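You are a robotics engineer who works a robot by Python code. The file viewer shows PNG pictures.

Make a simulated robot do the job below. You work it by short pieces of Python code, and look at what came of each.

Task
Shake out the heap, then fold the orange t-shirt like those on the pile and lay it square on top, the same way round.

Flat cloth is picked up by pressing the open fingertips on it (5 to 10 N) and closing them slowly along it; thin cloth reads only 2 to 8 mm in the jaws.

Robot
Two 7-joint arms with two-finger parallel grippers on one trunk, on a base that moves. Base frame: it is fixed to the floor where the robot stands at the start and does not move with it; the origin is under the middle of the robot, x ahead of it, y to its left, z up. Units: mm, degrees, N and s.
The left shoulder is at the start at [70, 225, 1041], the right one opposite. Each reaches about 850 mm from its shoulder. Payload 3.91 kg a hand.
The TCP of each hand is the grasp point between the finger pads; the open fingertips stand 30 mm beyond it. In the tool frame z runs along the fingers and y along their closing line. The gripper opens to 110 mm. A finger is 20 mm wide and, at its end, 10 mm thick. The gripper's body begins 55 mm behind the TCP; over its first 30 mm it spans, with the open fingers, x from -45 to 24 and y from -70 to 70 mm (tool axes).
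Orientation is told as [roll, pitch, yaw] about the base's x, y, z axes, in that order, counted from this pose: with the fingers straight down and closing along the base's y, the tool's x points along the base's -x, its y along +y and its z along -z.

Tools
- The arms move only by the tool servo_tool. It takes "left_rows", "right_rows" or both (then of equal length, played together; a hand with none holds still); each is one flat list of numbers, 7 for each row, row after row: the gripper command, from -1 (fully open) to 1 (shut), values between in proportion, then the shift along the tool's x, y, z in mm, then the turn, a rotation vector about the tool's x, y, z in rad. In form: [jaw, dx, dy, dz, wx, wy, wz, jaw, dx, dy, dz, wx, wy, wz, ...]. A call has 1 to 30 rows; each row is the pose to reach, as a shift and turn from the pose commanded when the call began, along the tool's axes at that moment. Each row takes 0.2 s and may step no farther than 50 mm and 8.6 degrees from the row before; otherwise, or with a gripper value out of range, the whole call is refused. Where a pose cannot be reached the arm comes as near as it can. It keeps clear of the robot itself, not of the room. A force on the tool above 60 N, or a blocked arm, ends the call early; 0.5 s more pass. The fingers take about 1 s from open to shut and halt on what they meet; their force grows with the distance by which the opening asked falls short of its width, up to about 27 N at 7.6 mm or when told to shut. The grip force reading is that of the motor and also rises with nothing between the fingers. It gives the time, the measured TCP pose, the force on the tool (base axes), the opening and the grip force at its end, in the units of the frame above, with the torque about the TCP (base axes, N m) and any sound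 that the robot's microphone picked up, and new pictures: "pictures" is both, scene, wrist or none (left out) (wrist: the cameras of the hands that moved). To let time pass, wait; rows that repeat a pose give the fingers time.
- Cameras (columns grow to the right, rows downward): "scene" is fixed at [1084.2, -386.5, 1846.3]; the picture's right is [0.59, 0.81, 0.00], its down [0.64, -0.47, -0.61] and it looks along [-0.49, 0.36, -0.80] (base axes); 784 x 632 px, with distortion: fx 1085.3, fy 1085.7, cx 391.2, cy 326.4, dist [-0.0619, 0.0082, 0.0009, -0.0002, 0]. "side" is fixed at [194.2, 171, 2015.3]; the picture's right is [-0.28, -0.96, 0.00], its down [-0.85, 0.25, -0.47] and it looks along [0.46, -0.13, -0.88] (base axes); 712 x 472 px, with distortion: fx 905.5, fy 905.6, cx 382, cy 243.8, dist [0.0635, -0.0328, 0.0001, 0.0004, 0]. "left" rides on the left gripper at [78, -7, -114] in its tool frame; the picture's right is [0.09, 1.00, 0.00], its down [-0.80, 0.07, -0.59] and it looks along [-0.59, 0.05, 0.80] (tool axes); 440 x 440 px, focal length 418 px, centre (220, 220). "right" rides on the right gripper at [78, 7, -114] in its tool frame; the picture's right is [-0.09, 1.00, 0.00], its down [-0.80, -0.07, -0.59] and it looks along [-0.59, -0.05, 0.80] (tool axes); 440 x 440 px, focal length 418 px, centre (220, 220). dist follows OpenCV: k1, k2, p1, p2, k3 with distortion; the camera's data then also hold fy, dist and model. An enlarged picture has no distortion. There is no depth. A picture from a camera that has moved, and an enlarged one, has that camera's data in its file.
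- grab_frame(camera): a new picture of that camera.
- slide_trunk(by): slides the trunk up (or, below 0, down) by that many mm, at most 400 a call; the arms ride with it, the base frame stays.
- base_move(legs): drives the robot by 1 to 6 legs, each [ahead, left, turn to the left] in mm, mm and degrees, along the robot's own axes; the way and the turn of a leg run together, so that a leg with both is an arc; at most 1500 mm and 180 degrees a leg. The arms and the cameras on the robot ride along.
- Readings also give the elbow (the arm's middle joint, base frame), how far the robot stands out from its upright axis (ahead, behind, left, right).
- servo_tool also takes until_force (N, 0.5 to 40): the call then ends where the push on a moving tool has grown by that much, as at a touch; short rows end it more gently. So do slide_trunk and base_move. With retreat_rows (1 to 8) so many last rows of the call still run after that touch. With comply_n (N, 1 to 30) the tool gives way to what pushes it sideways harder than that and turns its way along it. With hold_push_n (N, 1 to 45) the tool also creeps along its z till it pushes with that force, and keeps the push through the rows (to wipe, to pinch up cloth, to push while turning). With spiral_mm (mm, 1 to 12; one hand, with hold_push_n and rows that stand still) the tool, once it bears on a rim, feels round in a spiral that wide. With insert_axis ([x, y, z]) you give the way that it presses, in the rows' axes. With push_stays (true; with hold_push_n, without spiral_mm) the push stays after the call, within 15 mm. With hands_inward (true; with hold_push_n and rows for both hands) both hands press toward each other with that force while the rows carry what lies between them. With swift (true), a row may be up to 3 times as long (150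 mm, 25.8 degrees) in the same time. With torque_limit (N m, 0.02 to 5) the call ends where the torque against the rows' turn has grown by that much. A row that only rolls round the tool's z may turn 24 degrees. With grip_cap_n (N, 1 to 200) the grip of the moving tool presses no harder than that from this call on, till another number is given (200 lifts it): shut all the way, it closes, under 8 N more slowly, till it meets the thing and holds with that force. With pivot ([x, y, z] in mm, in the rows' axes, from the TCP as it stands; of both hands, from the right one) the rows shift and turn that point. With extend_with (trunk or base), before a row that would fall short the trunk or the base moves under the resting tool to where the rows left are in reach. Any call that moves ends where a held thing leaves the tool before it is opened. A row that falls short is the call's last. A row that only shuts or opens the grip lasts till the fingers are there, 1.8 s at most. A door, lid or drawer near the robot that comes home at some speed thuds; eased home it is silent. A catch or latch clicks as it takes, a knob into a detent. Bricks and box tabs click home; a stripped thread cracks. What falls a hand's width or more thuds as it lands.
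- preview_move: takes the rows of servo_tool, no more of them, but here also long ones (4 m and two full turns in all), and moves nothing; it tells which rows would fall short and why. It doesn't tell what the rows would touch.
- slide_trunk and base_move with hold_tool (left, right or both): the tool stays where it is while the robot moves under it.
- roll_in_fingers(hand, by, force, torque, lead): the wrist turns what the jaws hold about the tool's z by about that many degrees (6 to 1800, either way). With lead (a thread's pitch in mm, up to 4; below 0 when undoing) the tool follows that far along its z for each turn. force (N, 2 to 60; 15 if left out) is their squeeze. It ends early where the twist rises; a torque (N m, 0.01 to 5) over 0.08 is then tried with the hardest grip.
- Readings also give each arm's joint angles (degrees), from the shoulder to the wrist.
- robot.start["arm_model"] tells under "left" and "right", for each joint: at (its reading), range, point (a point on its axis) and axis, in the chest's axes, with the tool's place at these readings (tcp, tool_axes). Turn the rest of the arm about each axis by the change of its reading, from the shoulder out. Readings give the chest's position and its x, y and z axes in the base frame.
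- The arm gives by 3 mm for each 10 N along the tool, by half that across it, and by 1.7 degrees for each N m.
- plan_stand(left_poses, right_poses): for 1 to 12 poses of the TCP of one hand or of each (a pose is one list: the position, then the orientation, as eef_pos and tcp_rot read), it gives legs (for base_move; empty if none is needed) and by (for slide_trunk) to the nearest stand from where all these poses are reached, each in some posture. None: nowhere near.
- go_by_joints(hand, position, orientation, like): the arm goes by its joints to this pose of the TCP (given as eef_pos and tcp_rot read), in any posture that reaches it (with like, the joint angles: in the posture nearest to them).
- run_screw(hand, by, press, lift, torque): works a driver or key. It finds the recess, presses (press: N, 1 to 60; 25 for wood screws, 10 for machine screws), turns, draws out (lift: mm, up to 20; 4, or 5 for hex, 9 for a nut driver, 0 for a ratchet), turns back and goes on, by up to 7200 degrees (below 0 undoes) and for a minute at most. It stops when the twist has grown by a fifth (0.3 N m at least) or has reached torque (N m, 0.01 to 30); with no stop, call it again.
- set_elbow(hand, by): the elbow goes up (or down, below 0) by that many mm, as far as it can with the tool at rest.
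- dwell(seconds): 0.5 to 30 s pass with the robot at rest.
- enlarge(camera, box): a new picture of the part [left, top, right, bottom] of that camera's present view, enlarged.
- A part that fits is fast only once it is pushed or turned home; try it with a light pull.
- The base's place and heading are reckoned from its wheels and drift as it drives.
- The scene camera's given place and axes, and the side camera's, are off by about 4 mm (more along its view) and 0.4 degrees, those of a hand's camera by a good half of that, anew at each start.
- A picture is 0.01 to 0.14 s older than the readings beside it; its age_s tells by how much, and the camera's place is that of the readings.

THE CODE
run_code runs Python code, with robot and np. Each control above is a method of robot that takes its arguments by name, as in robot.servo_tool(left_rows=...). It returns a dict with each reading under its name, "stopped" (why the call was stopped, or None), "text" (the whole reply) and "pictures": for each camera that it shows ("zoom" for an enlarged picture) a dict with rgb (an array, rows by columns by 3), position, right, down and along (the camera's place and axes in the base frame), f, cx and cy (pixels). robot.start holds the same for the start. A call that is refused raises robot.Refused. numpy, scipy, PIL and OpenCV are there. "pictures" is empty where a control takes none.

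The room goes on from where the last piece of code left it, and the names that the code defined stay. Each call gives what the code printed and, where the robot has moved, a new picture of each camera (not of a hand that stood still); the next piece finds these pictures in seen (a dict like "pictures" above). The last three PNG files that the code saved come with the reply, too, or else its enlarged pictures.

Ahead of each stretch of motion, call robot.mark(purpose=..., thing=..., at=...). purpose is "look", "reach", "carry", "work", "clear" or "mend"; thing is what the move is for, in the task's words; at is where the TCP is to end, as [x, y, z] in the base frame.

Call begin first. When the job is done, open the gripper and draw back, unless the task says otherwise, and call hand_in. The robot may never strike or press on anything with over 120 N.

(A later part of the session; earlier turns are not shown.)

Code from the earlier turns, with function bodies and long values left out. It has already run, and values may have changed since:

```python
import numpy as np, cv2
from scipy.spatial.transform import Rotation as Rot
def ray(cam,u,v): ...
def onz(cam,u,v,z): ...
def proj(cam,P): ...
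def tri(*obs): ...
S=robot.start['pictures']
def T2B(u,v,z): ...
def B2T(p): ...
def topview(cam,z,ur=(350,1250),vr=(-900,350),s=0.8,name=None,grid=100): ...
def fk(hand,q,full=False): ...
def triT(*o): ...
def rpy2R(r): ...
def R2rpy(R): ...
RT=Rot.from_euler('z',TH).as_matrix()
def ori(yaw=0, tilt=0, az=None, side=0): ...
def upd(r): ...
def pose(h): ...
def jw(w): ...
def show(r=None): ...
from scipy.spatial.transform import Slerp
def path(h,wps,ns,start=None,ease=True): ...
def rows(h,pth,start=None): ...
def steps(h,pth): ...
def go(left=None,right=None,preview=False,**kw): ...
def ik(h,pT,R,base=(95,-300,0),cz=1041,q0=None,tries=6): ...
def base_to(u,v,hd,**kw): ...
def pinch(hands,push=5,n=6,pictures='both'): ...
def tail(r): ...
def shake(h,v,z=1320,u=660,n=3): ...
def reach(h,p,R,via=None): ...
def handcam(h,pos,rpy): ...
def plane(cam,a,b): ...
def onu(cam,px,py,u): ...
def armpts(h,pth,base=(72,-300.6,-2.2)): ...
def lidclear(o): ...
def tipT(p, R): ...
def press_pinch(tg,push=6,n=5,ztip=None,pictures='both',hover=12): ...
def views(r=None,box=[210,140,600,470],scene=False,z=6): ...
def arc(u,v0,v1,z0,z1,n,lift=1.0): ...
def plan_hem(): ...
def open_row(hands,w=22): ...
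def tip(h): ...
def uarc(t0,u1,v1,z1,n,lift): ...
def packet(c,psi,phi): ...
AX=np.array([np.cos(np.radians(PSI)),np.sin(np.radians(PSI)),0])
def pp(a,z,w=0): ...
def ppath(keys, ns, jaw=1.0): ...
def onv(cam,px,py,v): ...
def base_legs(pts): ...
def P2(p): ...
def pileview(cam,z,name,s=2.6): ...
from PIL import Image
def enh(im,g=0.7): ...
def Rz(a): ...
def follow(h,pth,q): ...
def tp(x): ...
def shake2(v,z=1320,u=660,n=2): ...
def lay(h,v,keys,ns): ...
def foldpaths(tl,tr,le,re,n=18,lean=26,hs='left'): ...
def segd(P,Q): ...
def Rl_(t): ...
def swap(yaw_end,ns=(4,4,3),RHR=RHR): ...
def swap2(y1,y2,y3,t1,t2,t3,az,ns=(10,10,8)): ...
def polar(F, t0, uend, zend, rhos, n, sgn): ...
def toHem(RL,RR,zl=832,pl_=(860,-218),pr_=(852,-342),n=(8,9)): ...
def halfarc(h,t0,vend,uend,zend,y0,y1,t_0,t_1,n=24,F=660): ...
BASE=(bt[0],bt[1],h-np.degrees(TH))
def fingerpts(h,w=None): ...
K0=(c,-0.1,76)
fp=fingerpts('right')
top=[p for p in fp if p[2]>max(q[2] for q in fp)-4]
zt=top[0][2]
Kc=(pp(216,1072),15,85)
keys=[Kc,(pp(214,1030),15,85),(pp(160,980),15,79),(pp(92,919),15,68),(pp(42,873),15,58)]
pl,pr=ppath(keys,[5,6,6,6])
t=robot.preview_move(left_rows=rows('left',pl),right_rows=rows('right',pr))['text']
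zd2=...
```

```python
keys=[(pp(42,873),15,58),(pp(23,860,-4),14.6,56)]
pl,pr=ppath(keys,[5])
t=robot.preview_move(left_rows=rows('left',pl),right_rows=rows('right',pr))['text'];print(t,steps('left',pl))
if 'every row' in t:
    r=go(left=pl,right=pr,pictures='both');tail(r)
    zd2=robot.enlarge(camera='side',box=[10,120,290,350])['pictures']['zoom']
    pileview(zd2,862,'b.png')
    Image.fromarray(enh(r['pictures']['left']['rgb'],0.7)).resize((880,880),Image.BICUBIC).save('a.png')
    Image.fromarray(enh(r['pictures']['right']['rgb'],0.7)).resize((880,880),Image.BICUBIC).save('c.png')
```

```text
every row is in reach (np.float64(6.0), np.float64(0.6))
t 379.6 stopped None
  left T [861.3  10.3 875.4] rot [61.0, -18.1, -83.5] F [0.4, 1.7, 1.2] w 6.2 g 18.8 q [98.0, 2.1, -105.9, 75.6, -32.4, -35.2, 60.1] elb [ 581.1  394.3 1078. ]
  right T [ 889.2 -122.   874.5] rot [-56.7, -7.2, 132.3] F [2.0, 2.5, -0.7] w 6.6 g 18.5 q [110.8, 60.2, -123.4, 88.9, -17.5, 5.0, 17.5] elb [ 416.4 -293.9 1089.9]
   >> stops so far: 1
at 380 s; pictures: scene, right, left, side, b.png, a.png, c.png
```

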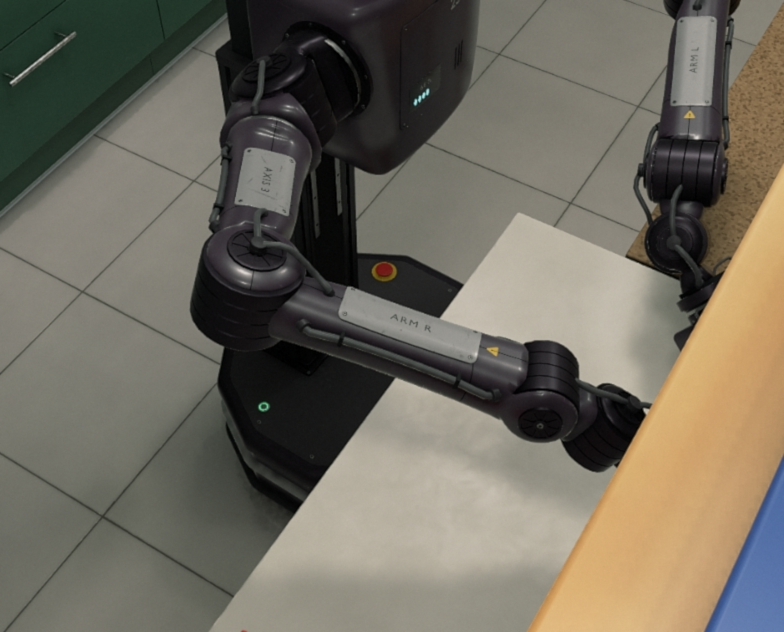

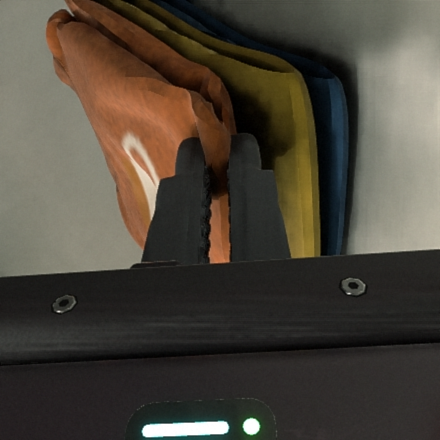

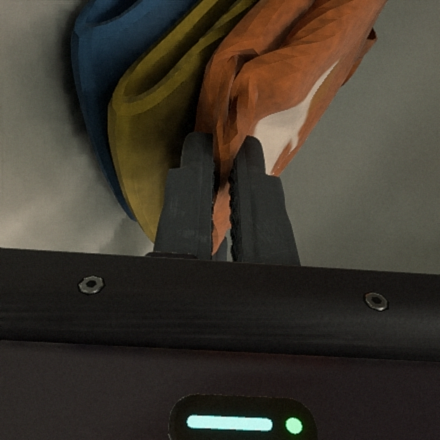

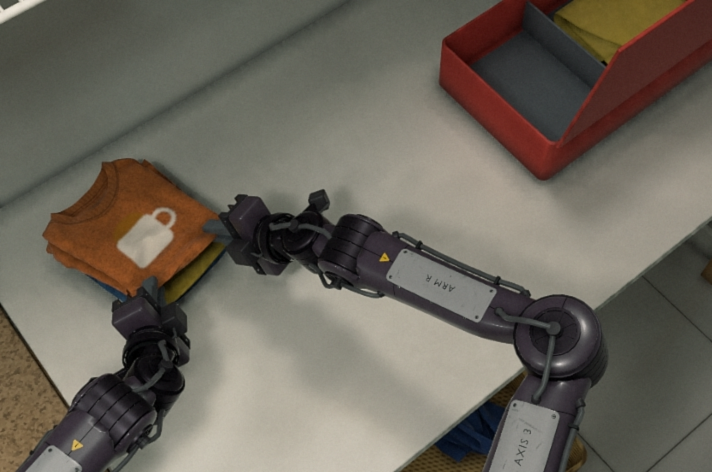

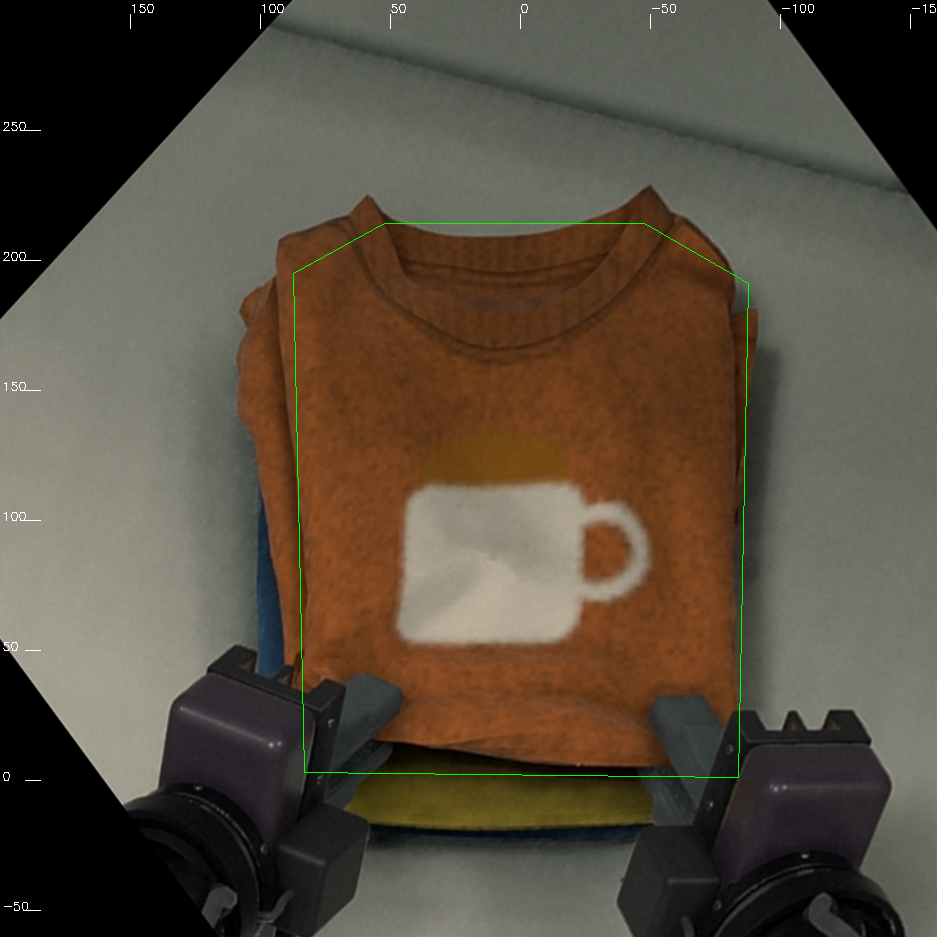

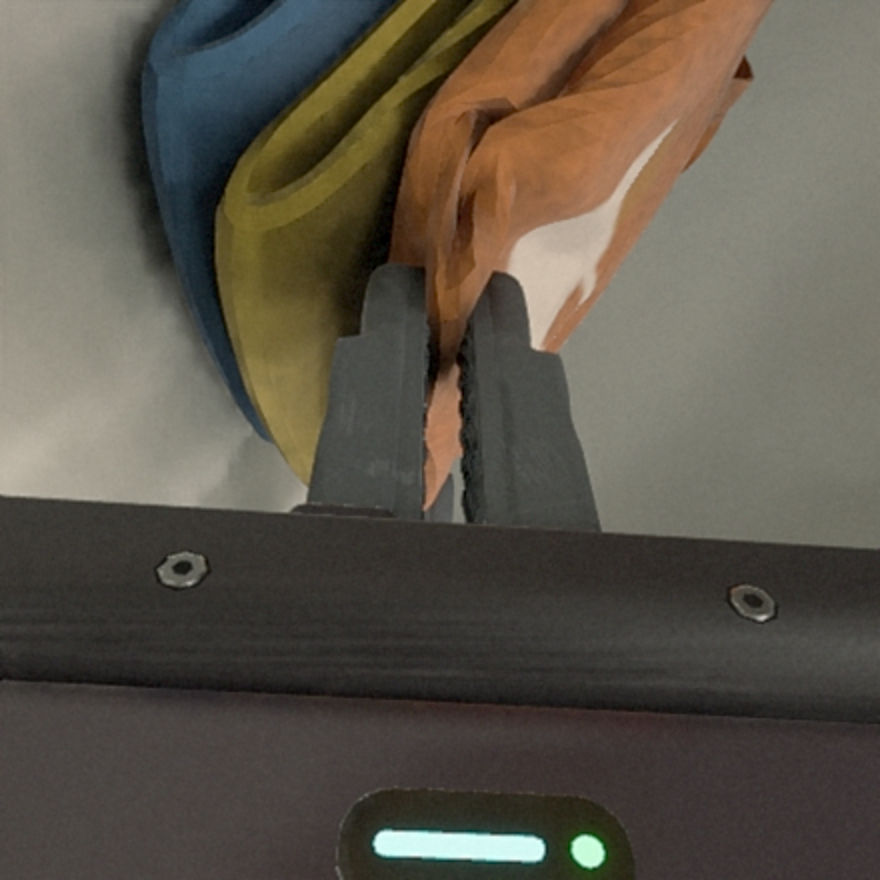

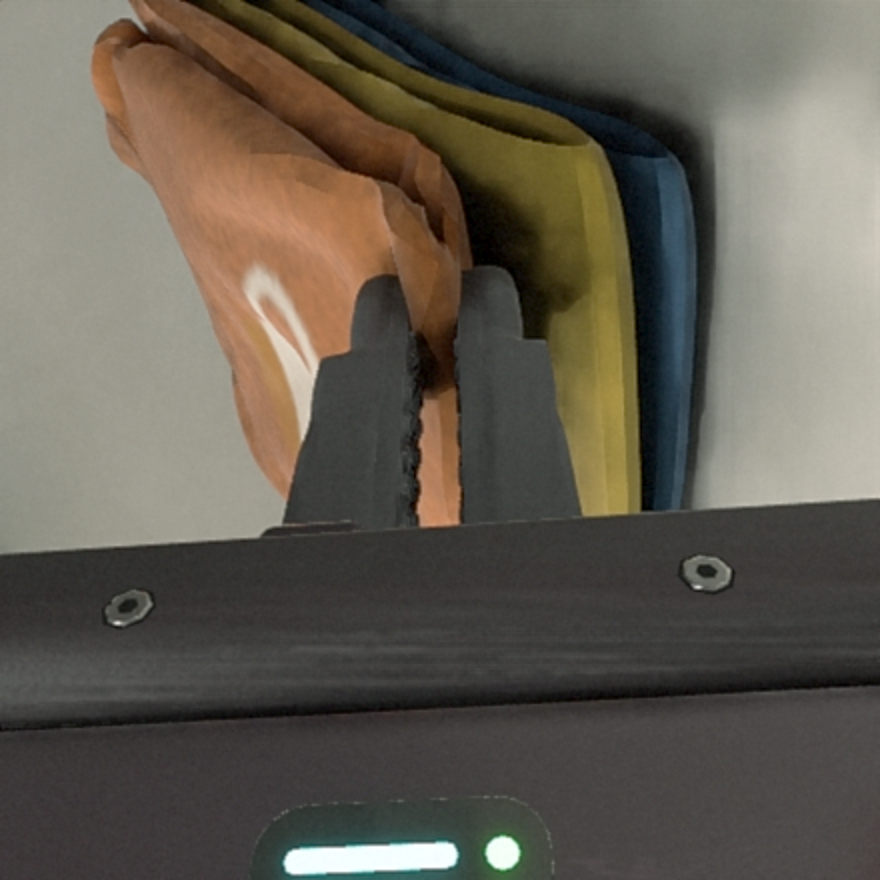

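```python
robot.mark(purpose='clear',thing='folded orange t-shirt (on the pile)',at=T2B(*pp(-150,975)).round().tolist())
a={}
for h in ('left','right'):
    p,R=pose(h);y=(RT.T@R)[:,1]
    a[h]=[(B2T(p)+5*y*np.sign(y[2])-3*AX,R,jw(24))]
r=go(**a,pictures='none')
WV=np.array([-AX[1],AX[0],0]);Z=np.array([0,0,1.])
P={}
for h,s in (('left',1),('right',-1)):
    p,R=pose(h);p=B2T(p)
    P[h]=path(h,[(p-42*AX+8*Z+s*4*WV,R,None),(p-100*AX+45*Z+s*18*WV,R,None),(p-150*AX+95*Z+s*32*WV,R,None)],[5,4,4])
t=robot.preview_move(left_rows=rows('left',P['left']),right_rows=rows('right',P['right']))['text'];print(t)
if 'every row' in t:
    r=go(left=P['left'],right=P['right'],pictures='both');tail(r)
    zd2=robot.enlarge(camera='side',box=[10,120,290,350])['pictures']['zoom']
    pileview(zd2,855,'b.png')
    Image.fromarray(enh(zd2['rgb'],0.7)).resize((1424,950),Image.BICUBIC).save('a.png')
```

```text
t 380.4 stopped None
  left T [861.4  10.1 879.7] rot [60.9, -18.0, -83.5] F [1.7, 0.1, -0.1] w 24.6 g 0.1 q [98.2, 2.2, -105.4, 75.6, -33.0, -35.0, 60.1] elb [ 581.5  395.2 1080. ]
  right T [ 888.9 -122.7  878.4] rot [-56.7, -7.3, 132.3] F [0.6, 1.5, -1.6] w 23.8 g 0.0 q [111.2, 60.3, -123.1, 89.0, -18.1, 5.3, 17.6] elb [ 415.1 -294.4 1091. ]
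every row is in reach
t 383.5 stopped None
  left T [707.9   2.6 975. ] rot [60.9, -18.1, -83.5] F [1.6, 1.5, -0.2] w 24.6 g 0.0 q [104.0, 1.3, -85.4, 99.3, -72.7, -45.5, 88.8] elb [ 573.8  389.7 1116. ]
  right T [ 751.9 -191.5  974. ] rot [-56.7, -7.3, 132.3] F [0.7, 0.4, -2.0] w 23.8 g 0.1 q [126.4, 90.5, -110.6, 110.0, -47.5, 9.1, 8.5] elb [ 274.3 -336.9 1045. ]
   >> stops so far: 1
at 384 s; pictures: scene, right, left, side, b.png, a.png
```

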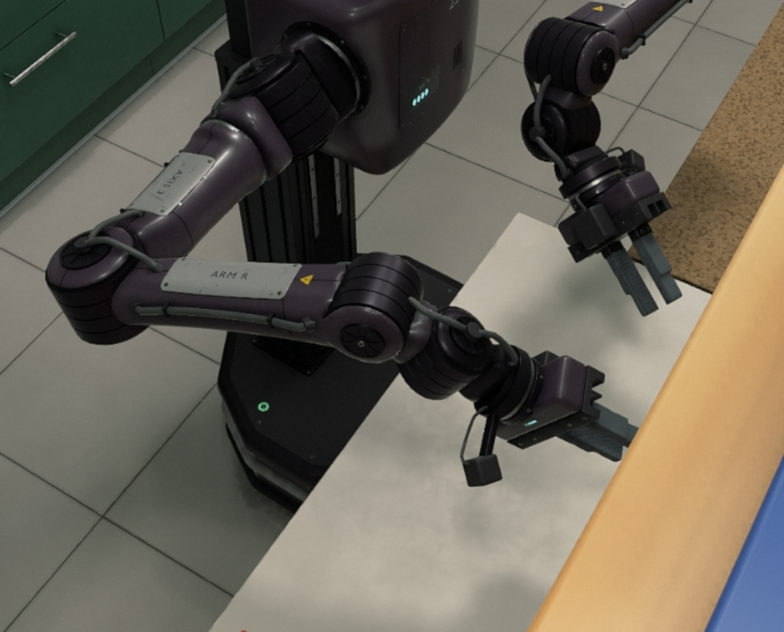

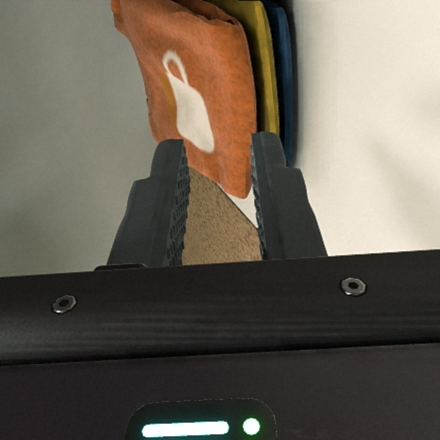

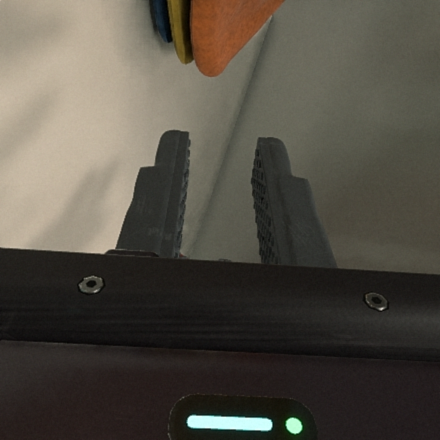

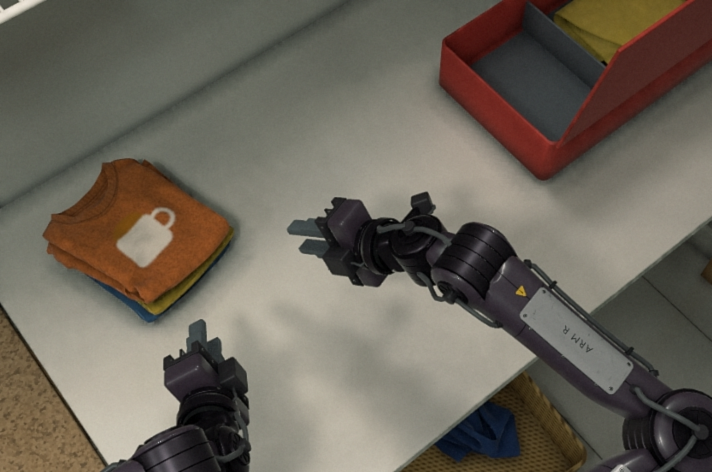

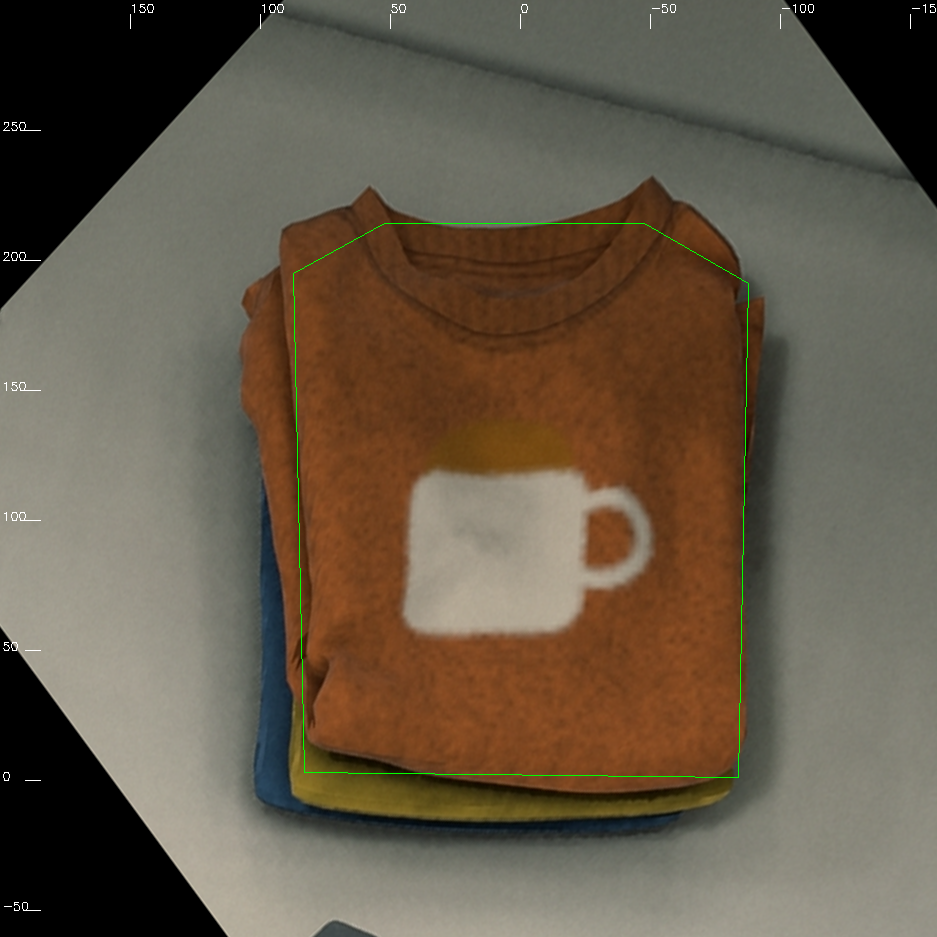

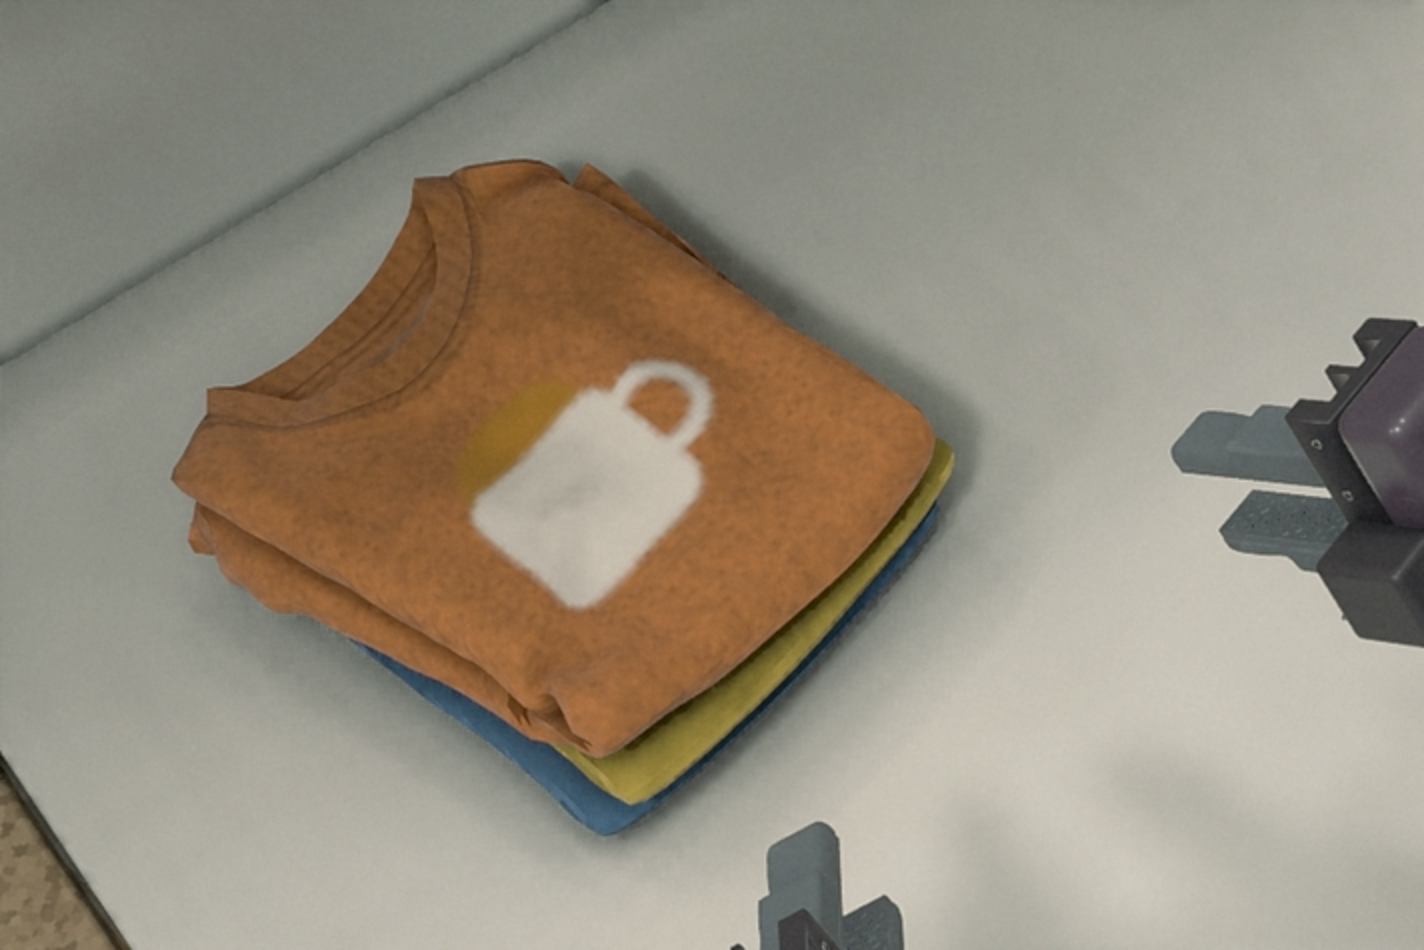

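```python
zr=robot.enlarge(camera='right',box=[95,0,315,220])['pictures']['zoom']
Image.fromarray(enh(zr['rgb'],0.7)).resize((880,880),Image.BICUBIC).save('a.png')
sd=robot.grab_frame(camera='side')['pictures']['side']
s0=S['pictures']['side']['rgb'] if 'pictures' in S else S['side']['rgb']
Image.fromarray(np.concatenate([s0,sd['rgb']],0)).save('b.png')
sc=robot.grab_frame(camera='scene')['pictures']['scene']
c0_=S['pictures']['scene']['rgb'] if 'pictures' in S else S['scene']['rgb']
Image.fromarray(np.concatenate([c0_,sc['rgb']],1)).save('c.png')
```

```text
at 384 s; pictures: a.png, b.png, c.png
```

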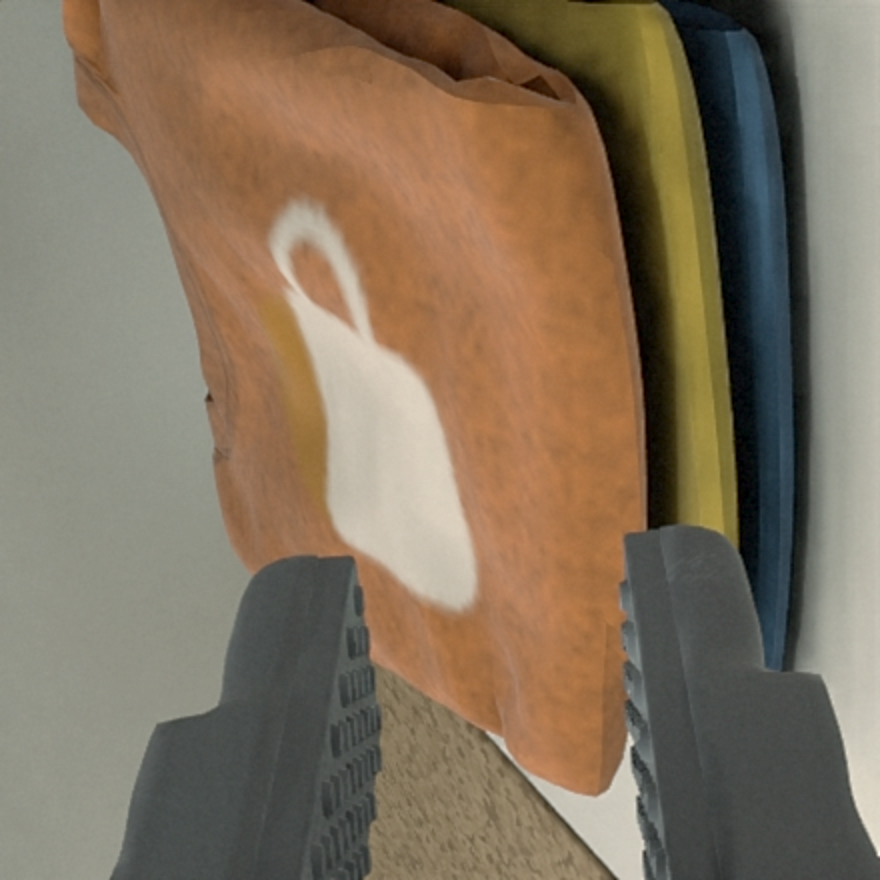

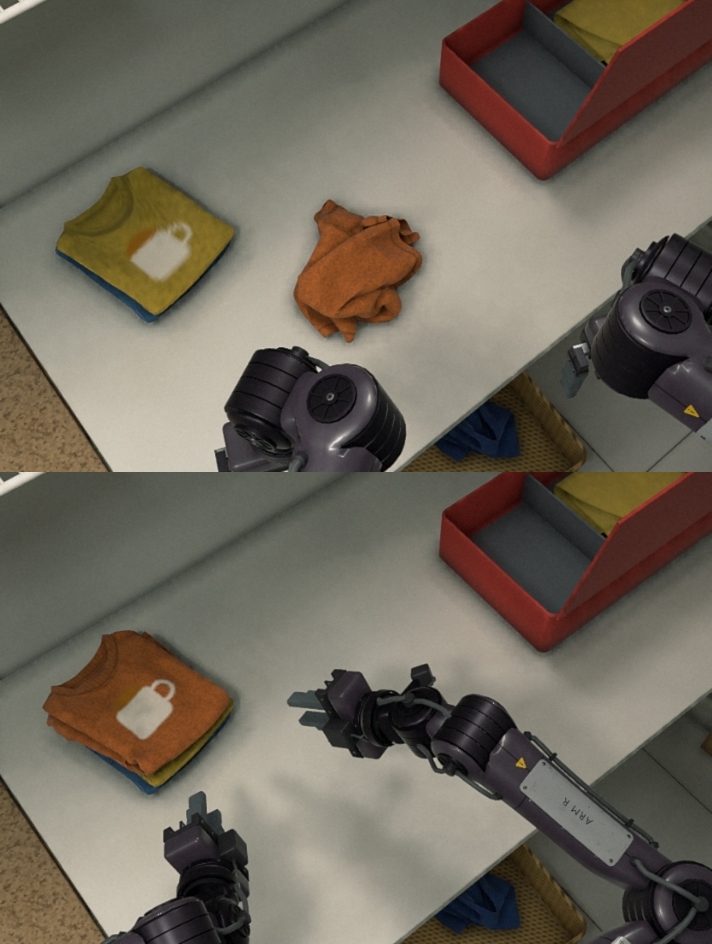

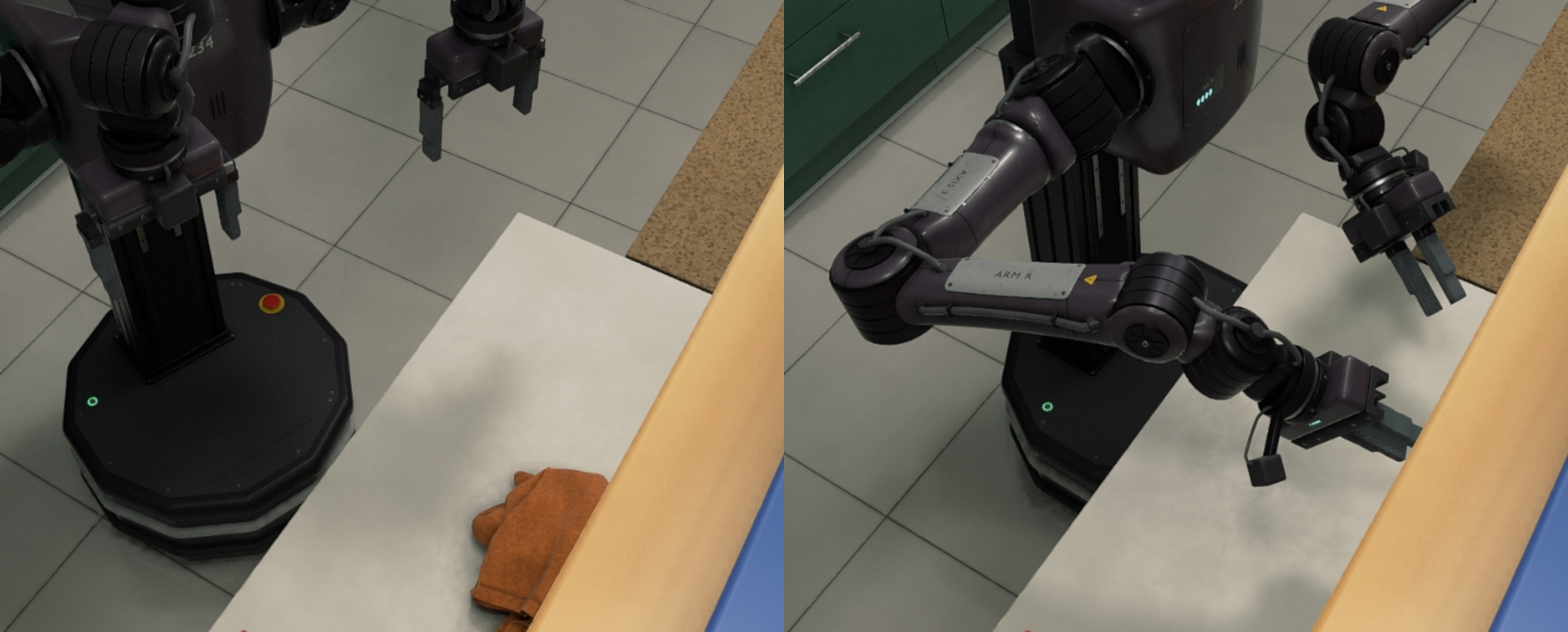

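```python
zrc=dict(zr);zrc['position']=np.array(zr['position'])+T2B(-4.5,-12.5,0)
for nm,a,b in (('yellow R corner',(672,12),(955,452)),('mug BL',(470,607),(580,608)),('mug TL',(335,535),(472,512)),('mug TR',(288,290),(590,390)),('handle',(303,203),(690,372)),('crest R',(585,100),(930,425)),('crest L',(600,795),(600,755)),('neck L',(207,398),(208,388))):
    X,res=triT((zrc,a[0]/2,a[1]/2),(zd2,b[0]/2,b[1]/2));print(nm,P2(X).round(),res)
for nm,b,z in (('neck R',(415,178),866),('neck L',(208,388),866),('sh L',(172,480),864),('sh R',(545,162),864),('hem R',(588,163),846),('hem L',(190,548),843),('hem L2',(265,605),843)):
    print(nm,P2(B2T(onz(zd2,b[0]/2,b[1]/2,z))).round())
```

```text
yellow R corner [  5. -88. 832.] [1.2, 1.2]
mug BL [ 54.  46. 866.] [0.3, 0.3]
mug TL [104.  43. 875.] [0.5, 0.5]
mug TR [109. -19. 869.] [0.0, 0.0]
handle [ 85. -46. 870.] [0.9, 0.9]
crest R [  7. -81. 854.] [4.1, 4.1]
crest L [ 12.  82. 863.] [0.5, 0.5]
neck L [227.  59. 855.] [1.1, 1.1]
neck R [224. -47. 866.]
neck L [220.  60. 866.]
sh L [205.  93. 864.]
sh R [192. -81. 864.]
hem R [191. -97. 846.]
hem L [193. 105. 843.]
hem L2 [156. 105. 843.]
at 384 s; pictures: none, as the robot has not moved
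```

```python
print(P2(tip('left')))
for az,t in ((-40,62),(-35,62),(-45,66),(-35,68)):
    Rt=ori(az,t);Rm=Rot.from_matrix(pose('left')[1]);Rmid=Slerp([0,1],Rot.from_matrix([pose('left')[1],Rt]))(0.6).as_matrix()
    pl=path('left',[(tipT(pp(50,935,135),Rmid),Rmid,0.9),(tipT(pp(160,872,140),Rt),Rt,1),(tipT(pp(168,848,126),Rt),Rt,1),(tipT(pp(172,848,90),Rt),Rt,1)],[7,6,3,4])
    print(az,t,robot.preview_move(left_rows=rows('left',pl))['text'][:300],steps('left',pl))
    o=armpts('left',pl,base=BASE);print(o[-1][1].round(),o[-1][2][3:].round().tolist())
```

```text
[-116.8   97.7  961.1]
-40 62 every row is in reach (np.float64(32.3), np.float64(5.5))
[ 81.   2. -81.  36. -26.  -2.  77.] [[577.0, 392.0, 1000.0], [820.0, 242.0, 986.0], [869.0, 198.0, 951.0], [906.0, 167.0, 925.0], [998.0, 90.0, 862.0]]
-35 62 every row is in reach (np.float64(32.1), np.float64(5.6))
[ 81.   2. -82.  40. -25.  -9.  81.] [[577.0, 395.0, 998.0], [811.0, 231.0, 984.0], [859.0, 184.0, 951.0], [899.0, 156.0, 925.0], [996.0, 88.0, 862.0]]
-45 66 every row is in reach (np.float64(32.6), np.float64(5.4))
[ 80.   3. -81.  36. -22.   6.  74.] [[576.0, 400.0, 992.0], [823.0, 258.0, 970.0], [876.0, 215.0, 937.0], [911.0, 179.0, 915.0], [999.0, 92.0, 860.0]]
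-35 68 every row is in reach (np.float64(32.2), np.float64(5.7))
[ 78.   5. -84.  45. -16.  -9.  81.] [[575.0, 412.0, 984.0], [801.0, 239.0, 956.0], [851.0, 190.0, 930.0], [893.0, 161.0, 910.0], [995.0, 89.0, 859.0]]
at 384 s; pictures: scene, side
```

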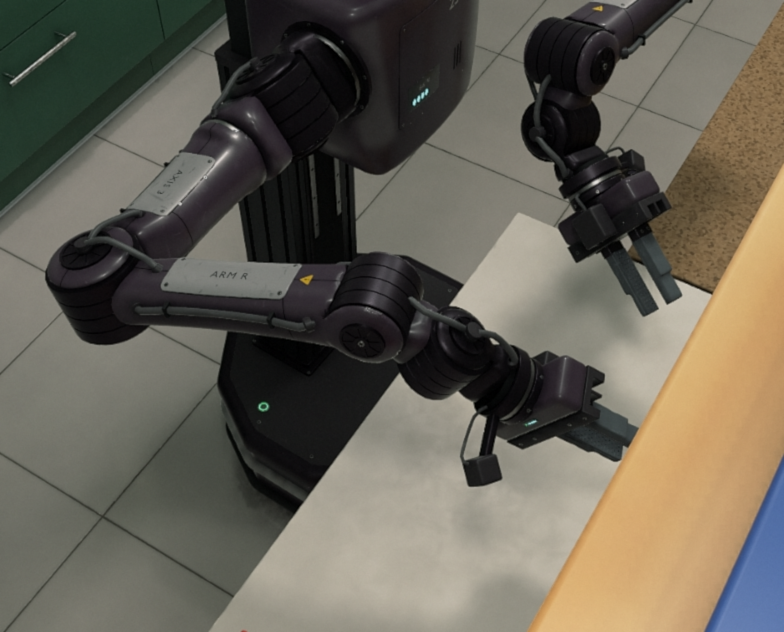

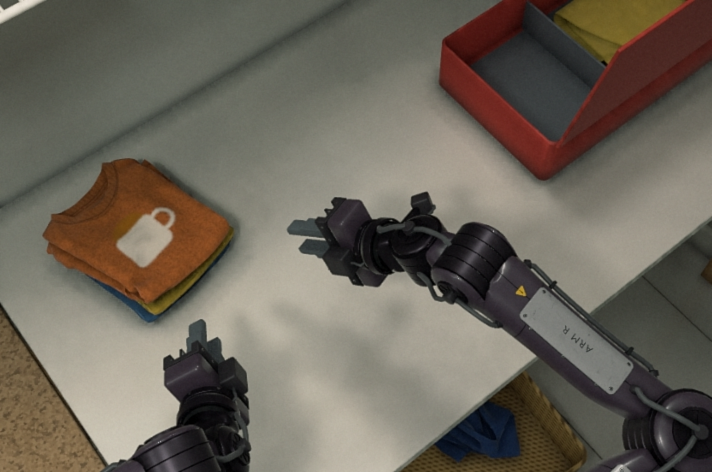

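```python
Rt=ori(-40,59);Rmid=Slerp([0,1],Rot.from_matrix([pose('left')[1],Rt]))(0.6).as_matrix()
pl=path('left',[(tipT(pp(50,935,135),Rmid),Rmid,0.9),(tipT(pp(163,858,136),Rt),Rt,1)],[7,7])
t=robot.preview_move(left_rows=rows('left',pl+[(tipT(pp(172,846,90),Rt),Rt,1)]))['text'];print(t)
if 'every row' in t:
    robot.mark(purpose='reach',thing='folded orange t-shirt (protruding left edge)',at=T2B(*pl[-1][0]).round().tolist())
    r=go(left=pl,pictures='both');tail(r)
    zl=robot.enlarge(camera='left',box=[70,0,370,300])['pictures']['zoom']
    Image.fromarray(enh(zl['rgb'],0.6)).resize((880,880),Image.BICUBIC).save('a.png')
    zd3=robot.enlarge(camera='side',box=[0,170,180,330])['pictures']['zoom']
    Image.fromarray(enh(zd3['rgb'],0.7)).resize((1068,712),Image.BICUBIC).save('b.png')
```

```text
every row is in reach
t 386.8 stopped None
  left T [978.1 131.3 874. ] rot [0.3, -59.1, -17.8] F [0.9, 0.3, 0.3] w 0.0 g 21.3 q [81.6, 14.6, -78.9, 54.8, -32.5, -7.5, 80.5] elb [ 577.7  459.5 1003. ]
  right T [ 752.  -191.4  973.8] rot [-56.7, -7.3, 132.3] F [0.0, -0.2, -1.9] w 23.8 g 0.1 q [126.4, 90.8, -110.6, 110.1, -47.5, 9.2, 8.4] elb [ 273.  -337.5 1045. ]
   >> stops so far: 1
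at 387 s; pictures: scene, left, side, a.png, b.png
```

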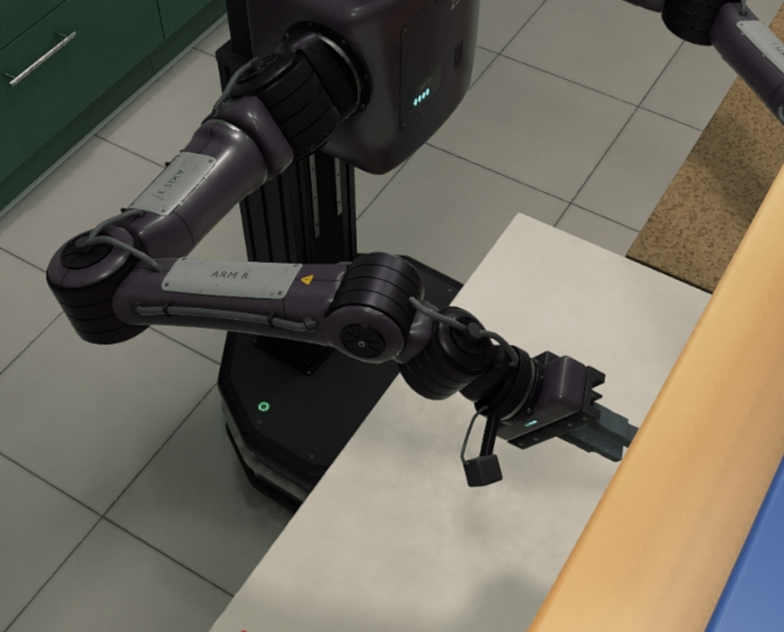

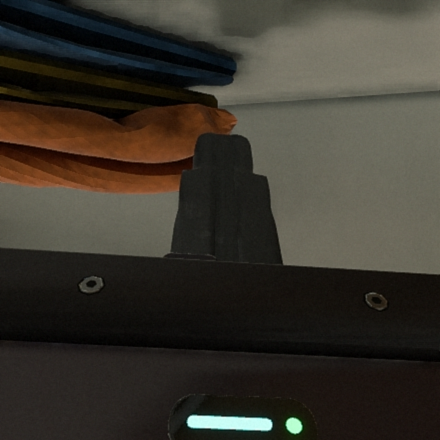

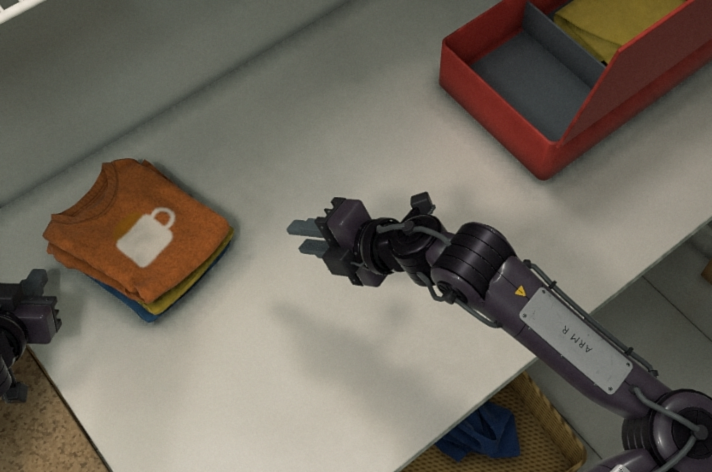

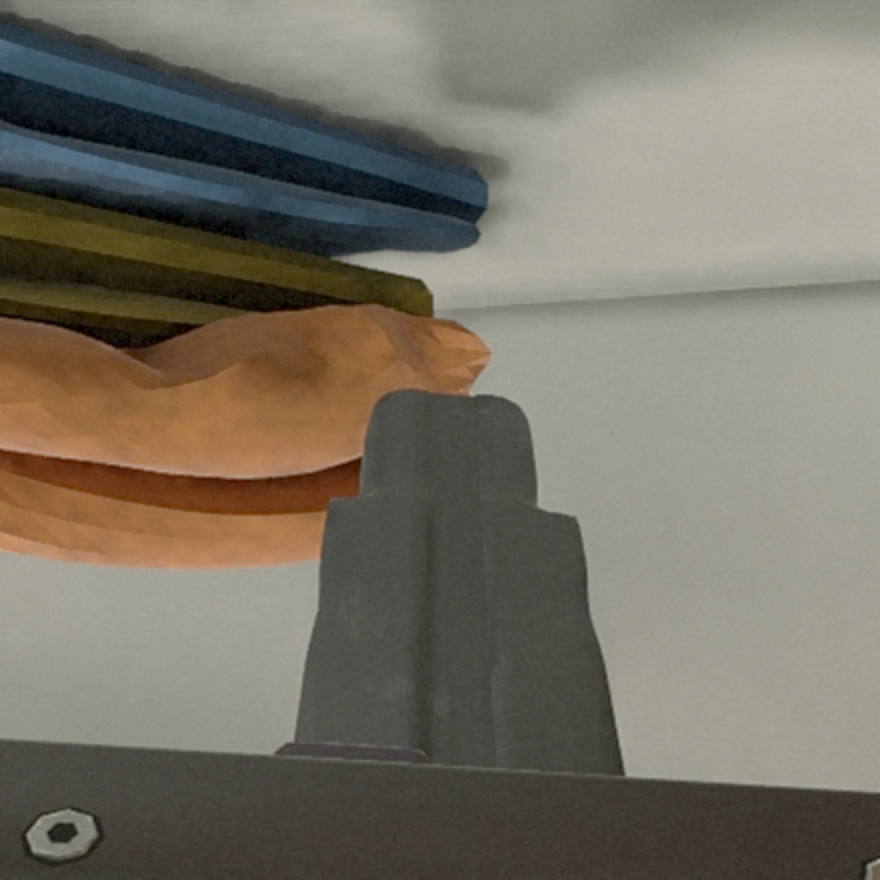

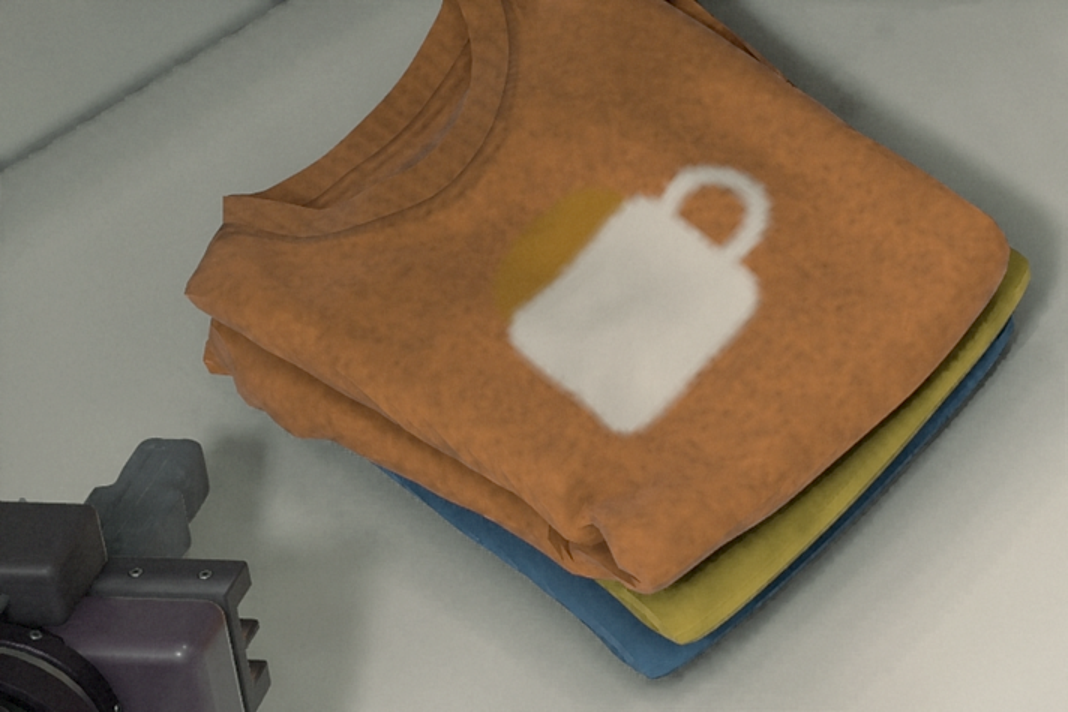

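```python
zlc=dict(zl);zlc['position']=np.array(zl['position'])+T2B(-5.2,-14,0)
X,res=triT((zlc,490/2,352/2),(zd3,207/1.5,365/1.5));print(P2(X).round(),res)
def onw(cam,px,py,w):
    p,d=ray(cam,px,py);P=P2(B2T(p));D=P2(B2T(p+d))-P;return (P+D*(w-P[1])/D[1]).round()
for nm,p,w in (('edge bottom',(360,306),100),('edge top',(260,478),98),('edge top2',(360,455),98),('yellow corner',(432,300),90),('blue corner',(487,200),95),('upper half',(250,540),90)):
    print(nm,onw(zlc,p[0]/2,p[1]/2,w))
print(P2(tip('left')+np.array([-5.2,-14,0])).round(),P2(B2T(onz(zd3,172/1.5,440/1.5,867))).round())
```

```text
[198. 102. 836.] [0.3, 0.3]
edge bottom [173. 100. 832.]
edge top [158.  98. 860.]
edge top2 [176.  98. 855.]
yellow corner [194.  90. 827.]
blue corner [201.  95. 809.]
upper half [161.  90. 870.]
[163. 136. 859.] [168. 133. 867.]
at 387 s; pictures: none, as the robot has not moved
```

```python
pl=path('left',[(tipT(pp(168,846,116),Rt),Rt,1),(tipT(pp(172,846,89),Rt),Rt,1),(tipT(pp(171,846,89.5),Rt),Rt,1),(tipT(pp(160,852,132),Rt),Rt,1)],[3,6,1,4])
robot.mark(purpose='work',thing='folded orange t-shirt (tuck the left edge in square)',at=T2B(*tipT(pp(172,846,89),Rt)).round().tolist())
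r=go(left=pl,pictures='both');tail(r)
zd2=robot.enlarge(camera='side',box=[10,120,290,350])['pictures']['zoom']
pileview(zd2,850,'b.png')
Image.fromarray(enh(zd2['rgb'],0.7)).resize((1424,950),Image.BICUBIC).save('c.png')
zl=robot.enlarge(camera='left',box=[70,0,370,300])['pictures']['zoom']
Image.fromarray(enh(zl['rgb'],0.6)).resize((880,880),Image.BICUBIC).save('a.png')
```

```text
t 389.9 stopped None
  left T [975.2 127.3 867.3] rot [0.2, -59.0, -17.8] F [2.4, -1.5, -0.3] w 0.0 g 20.8 q [80.3, 14.2, -77.6, 55.0, -32.4, -8.7, 79.3] elb [576.9 457.7 996. ]
  right T [ 751.8 -191.3  973.9] rot [-56.7, -7.3, 132.3] F [0.6, -0.5, -1.2] w 23.8 g 0.1 q [126.4, 90.8, -110.6, 110.1, -47.5, 9.2, 8.4] elb [ 273.  -337.5 1045. ]
   >> stops so far: 1
at 390 s; pictures: scene, left, side, b.png, c.png, a.png
```

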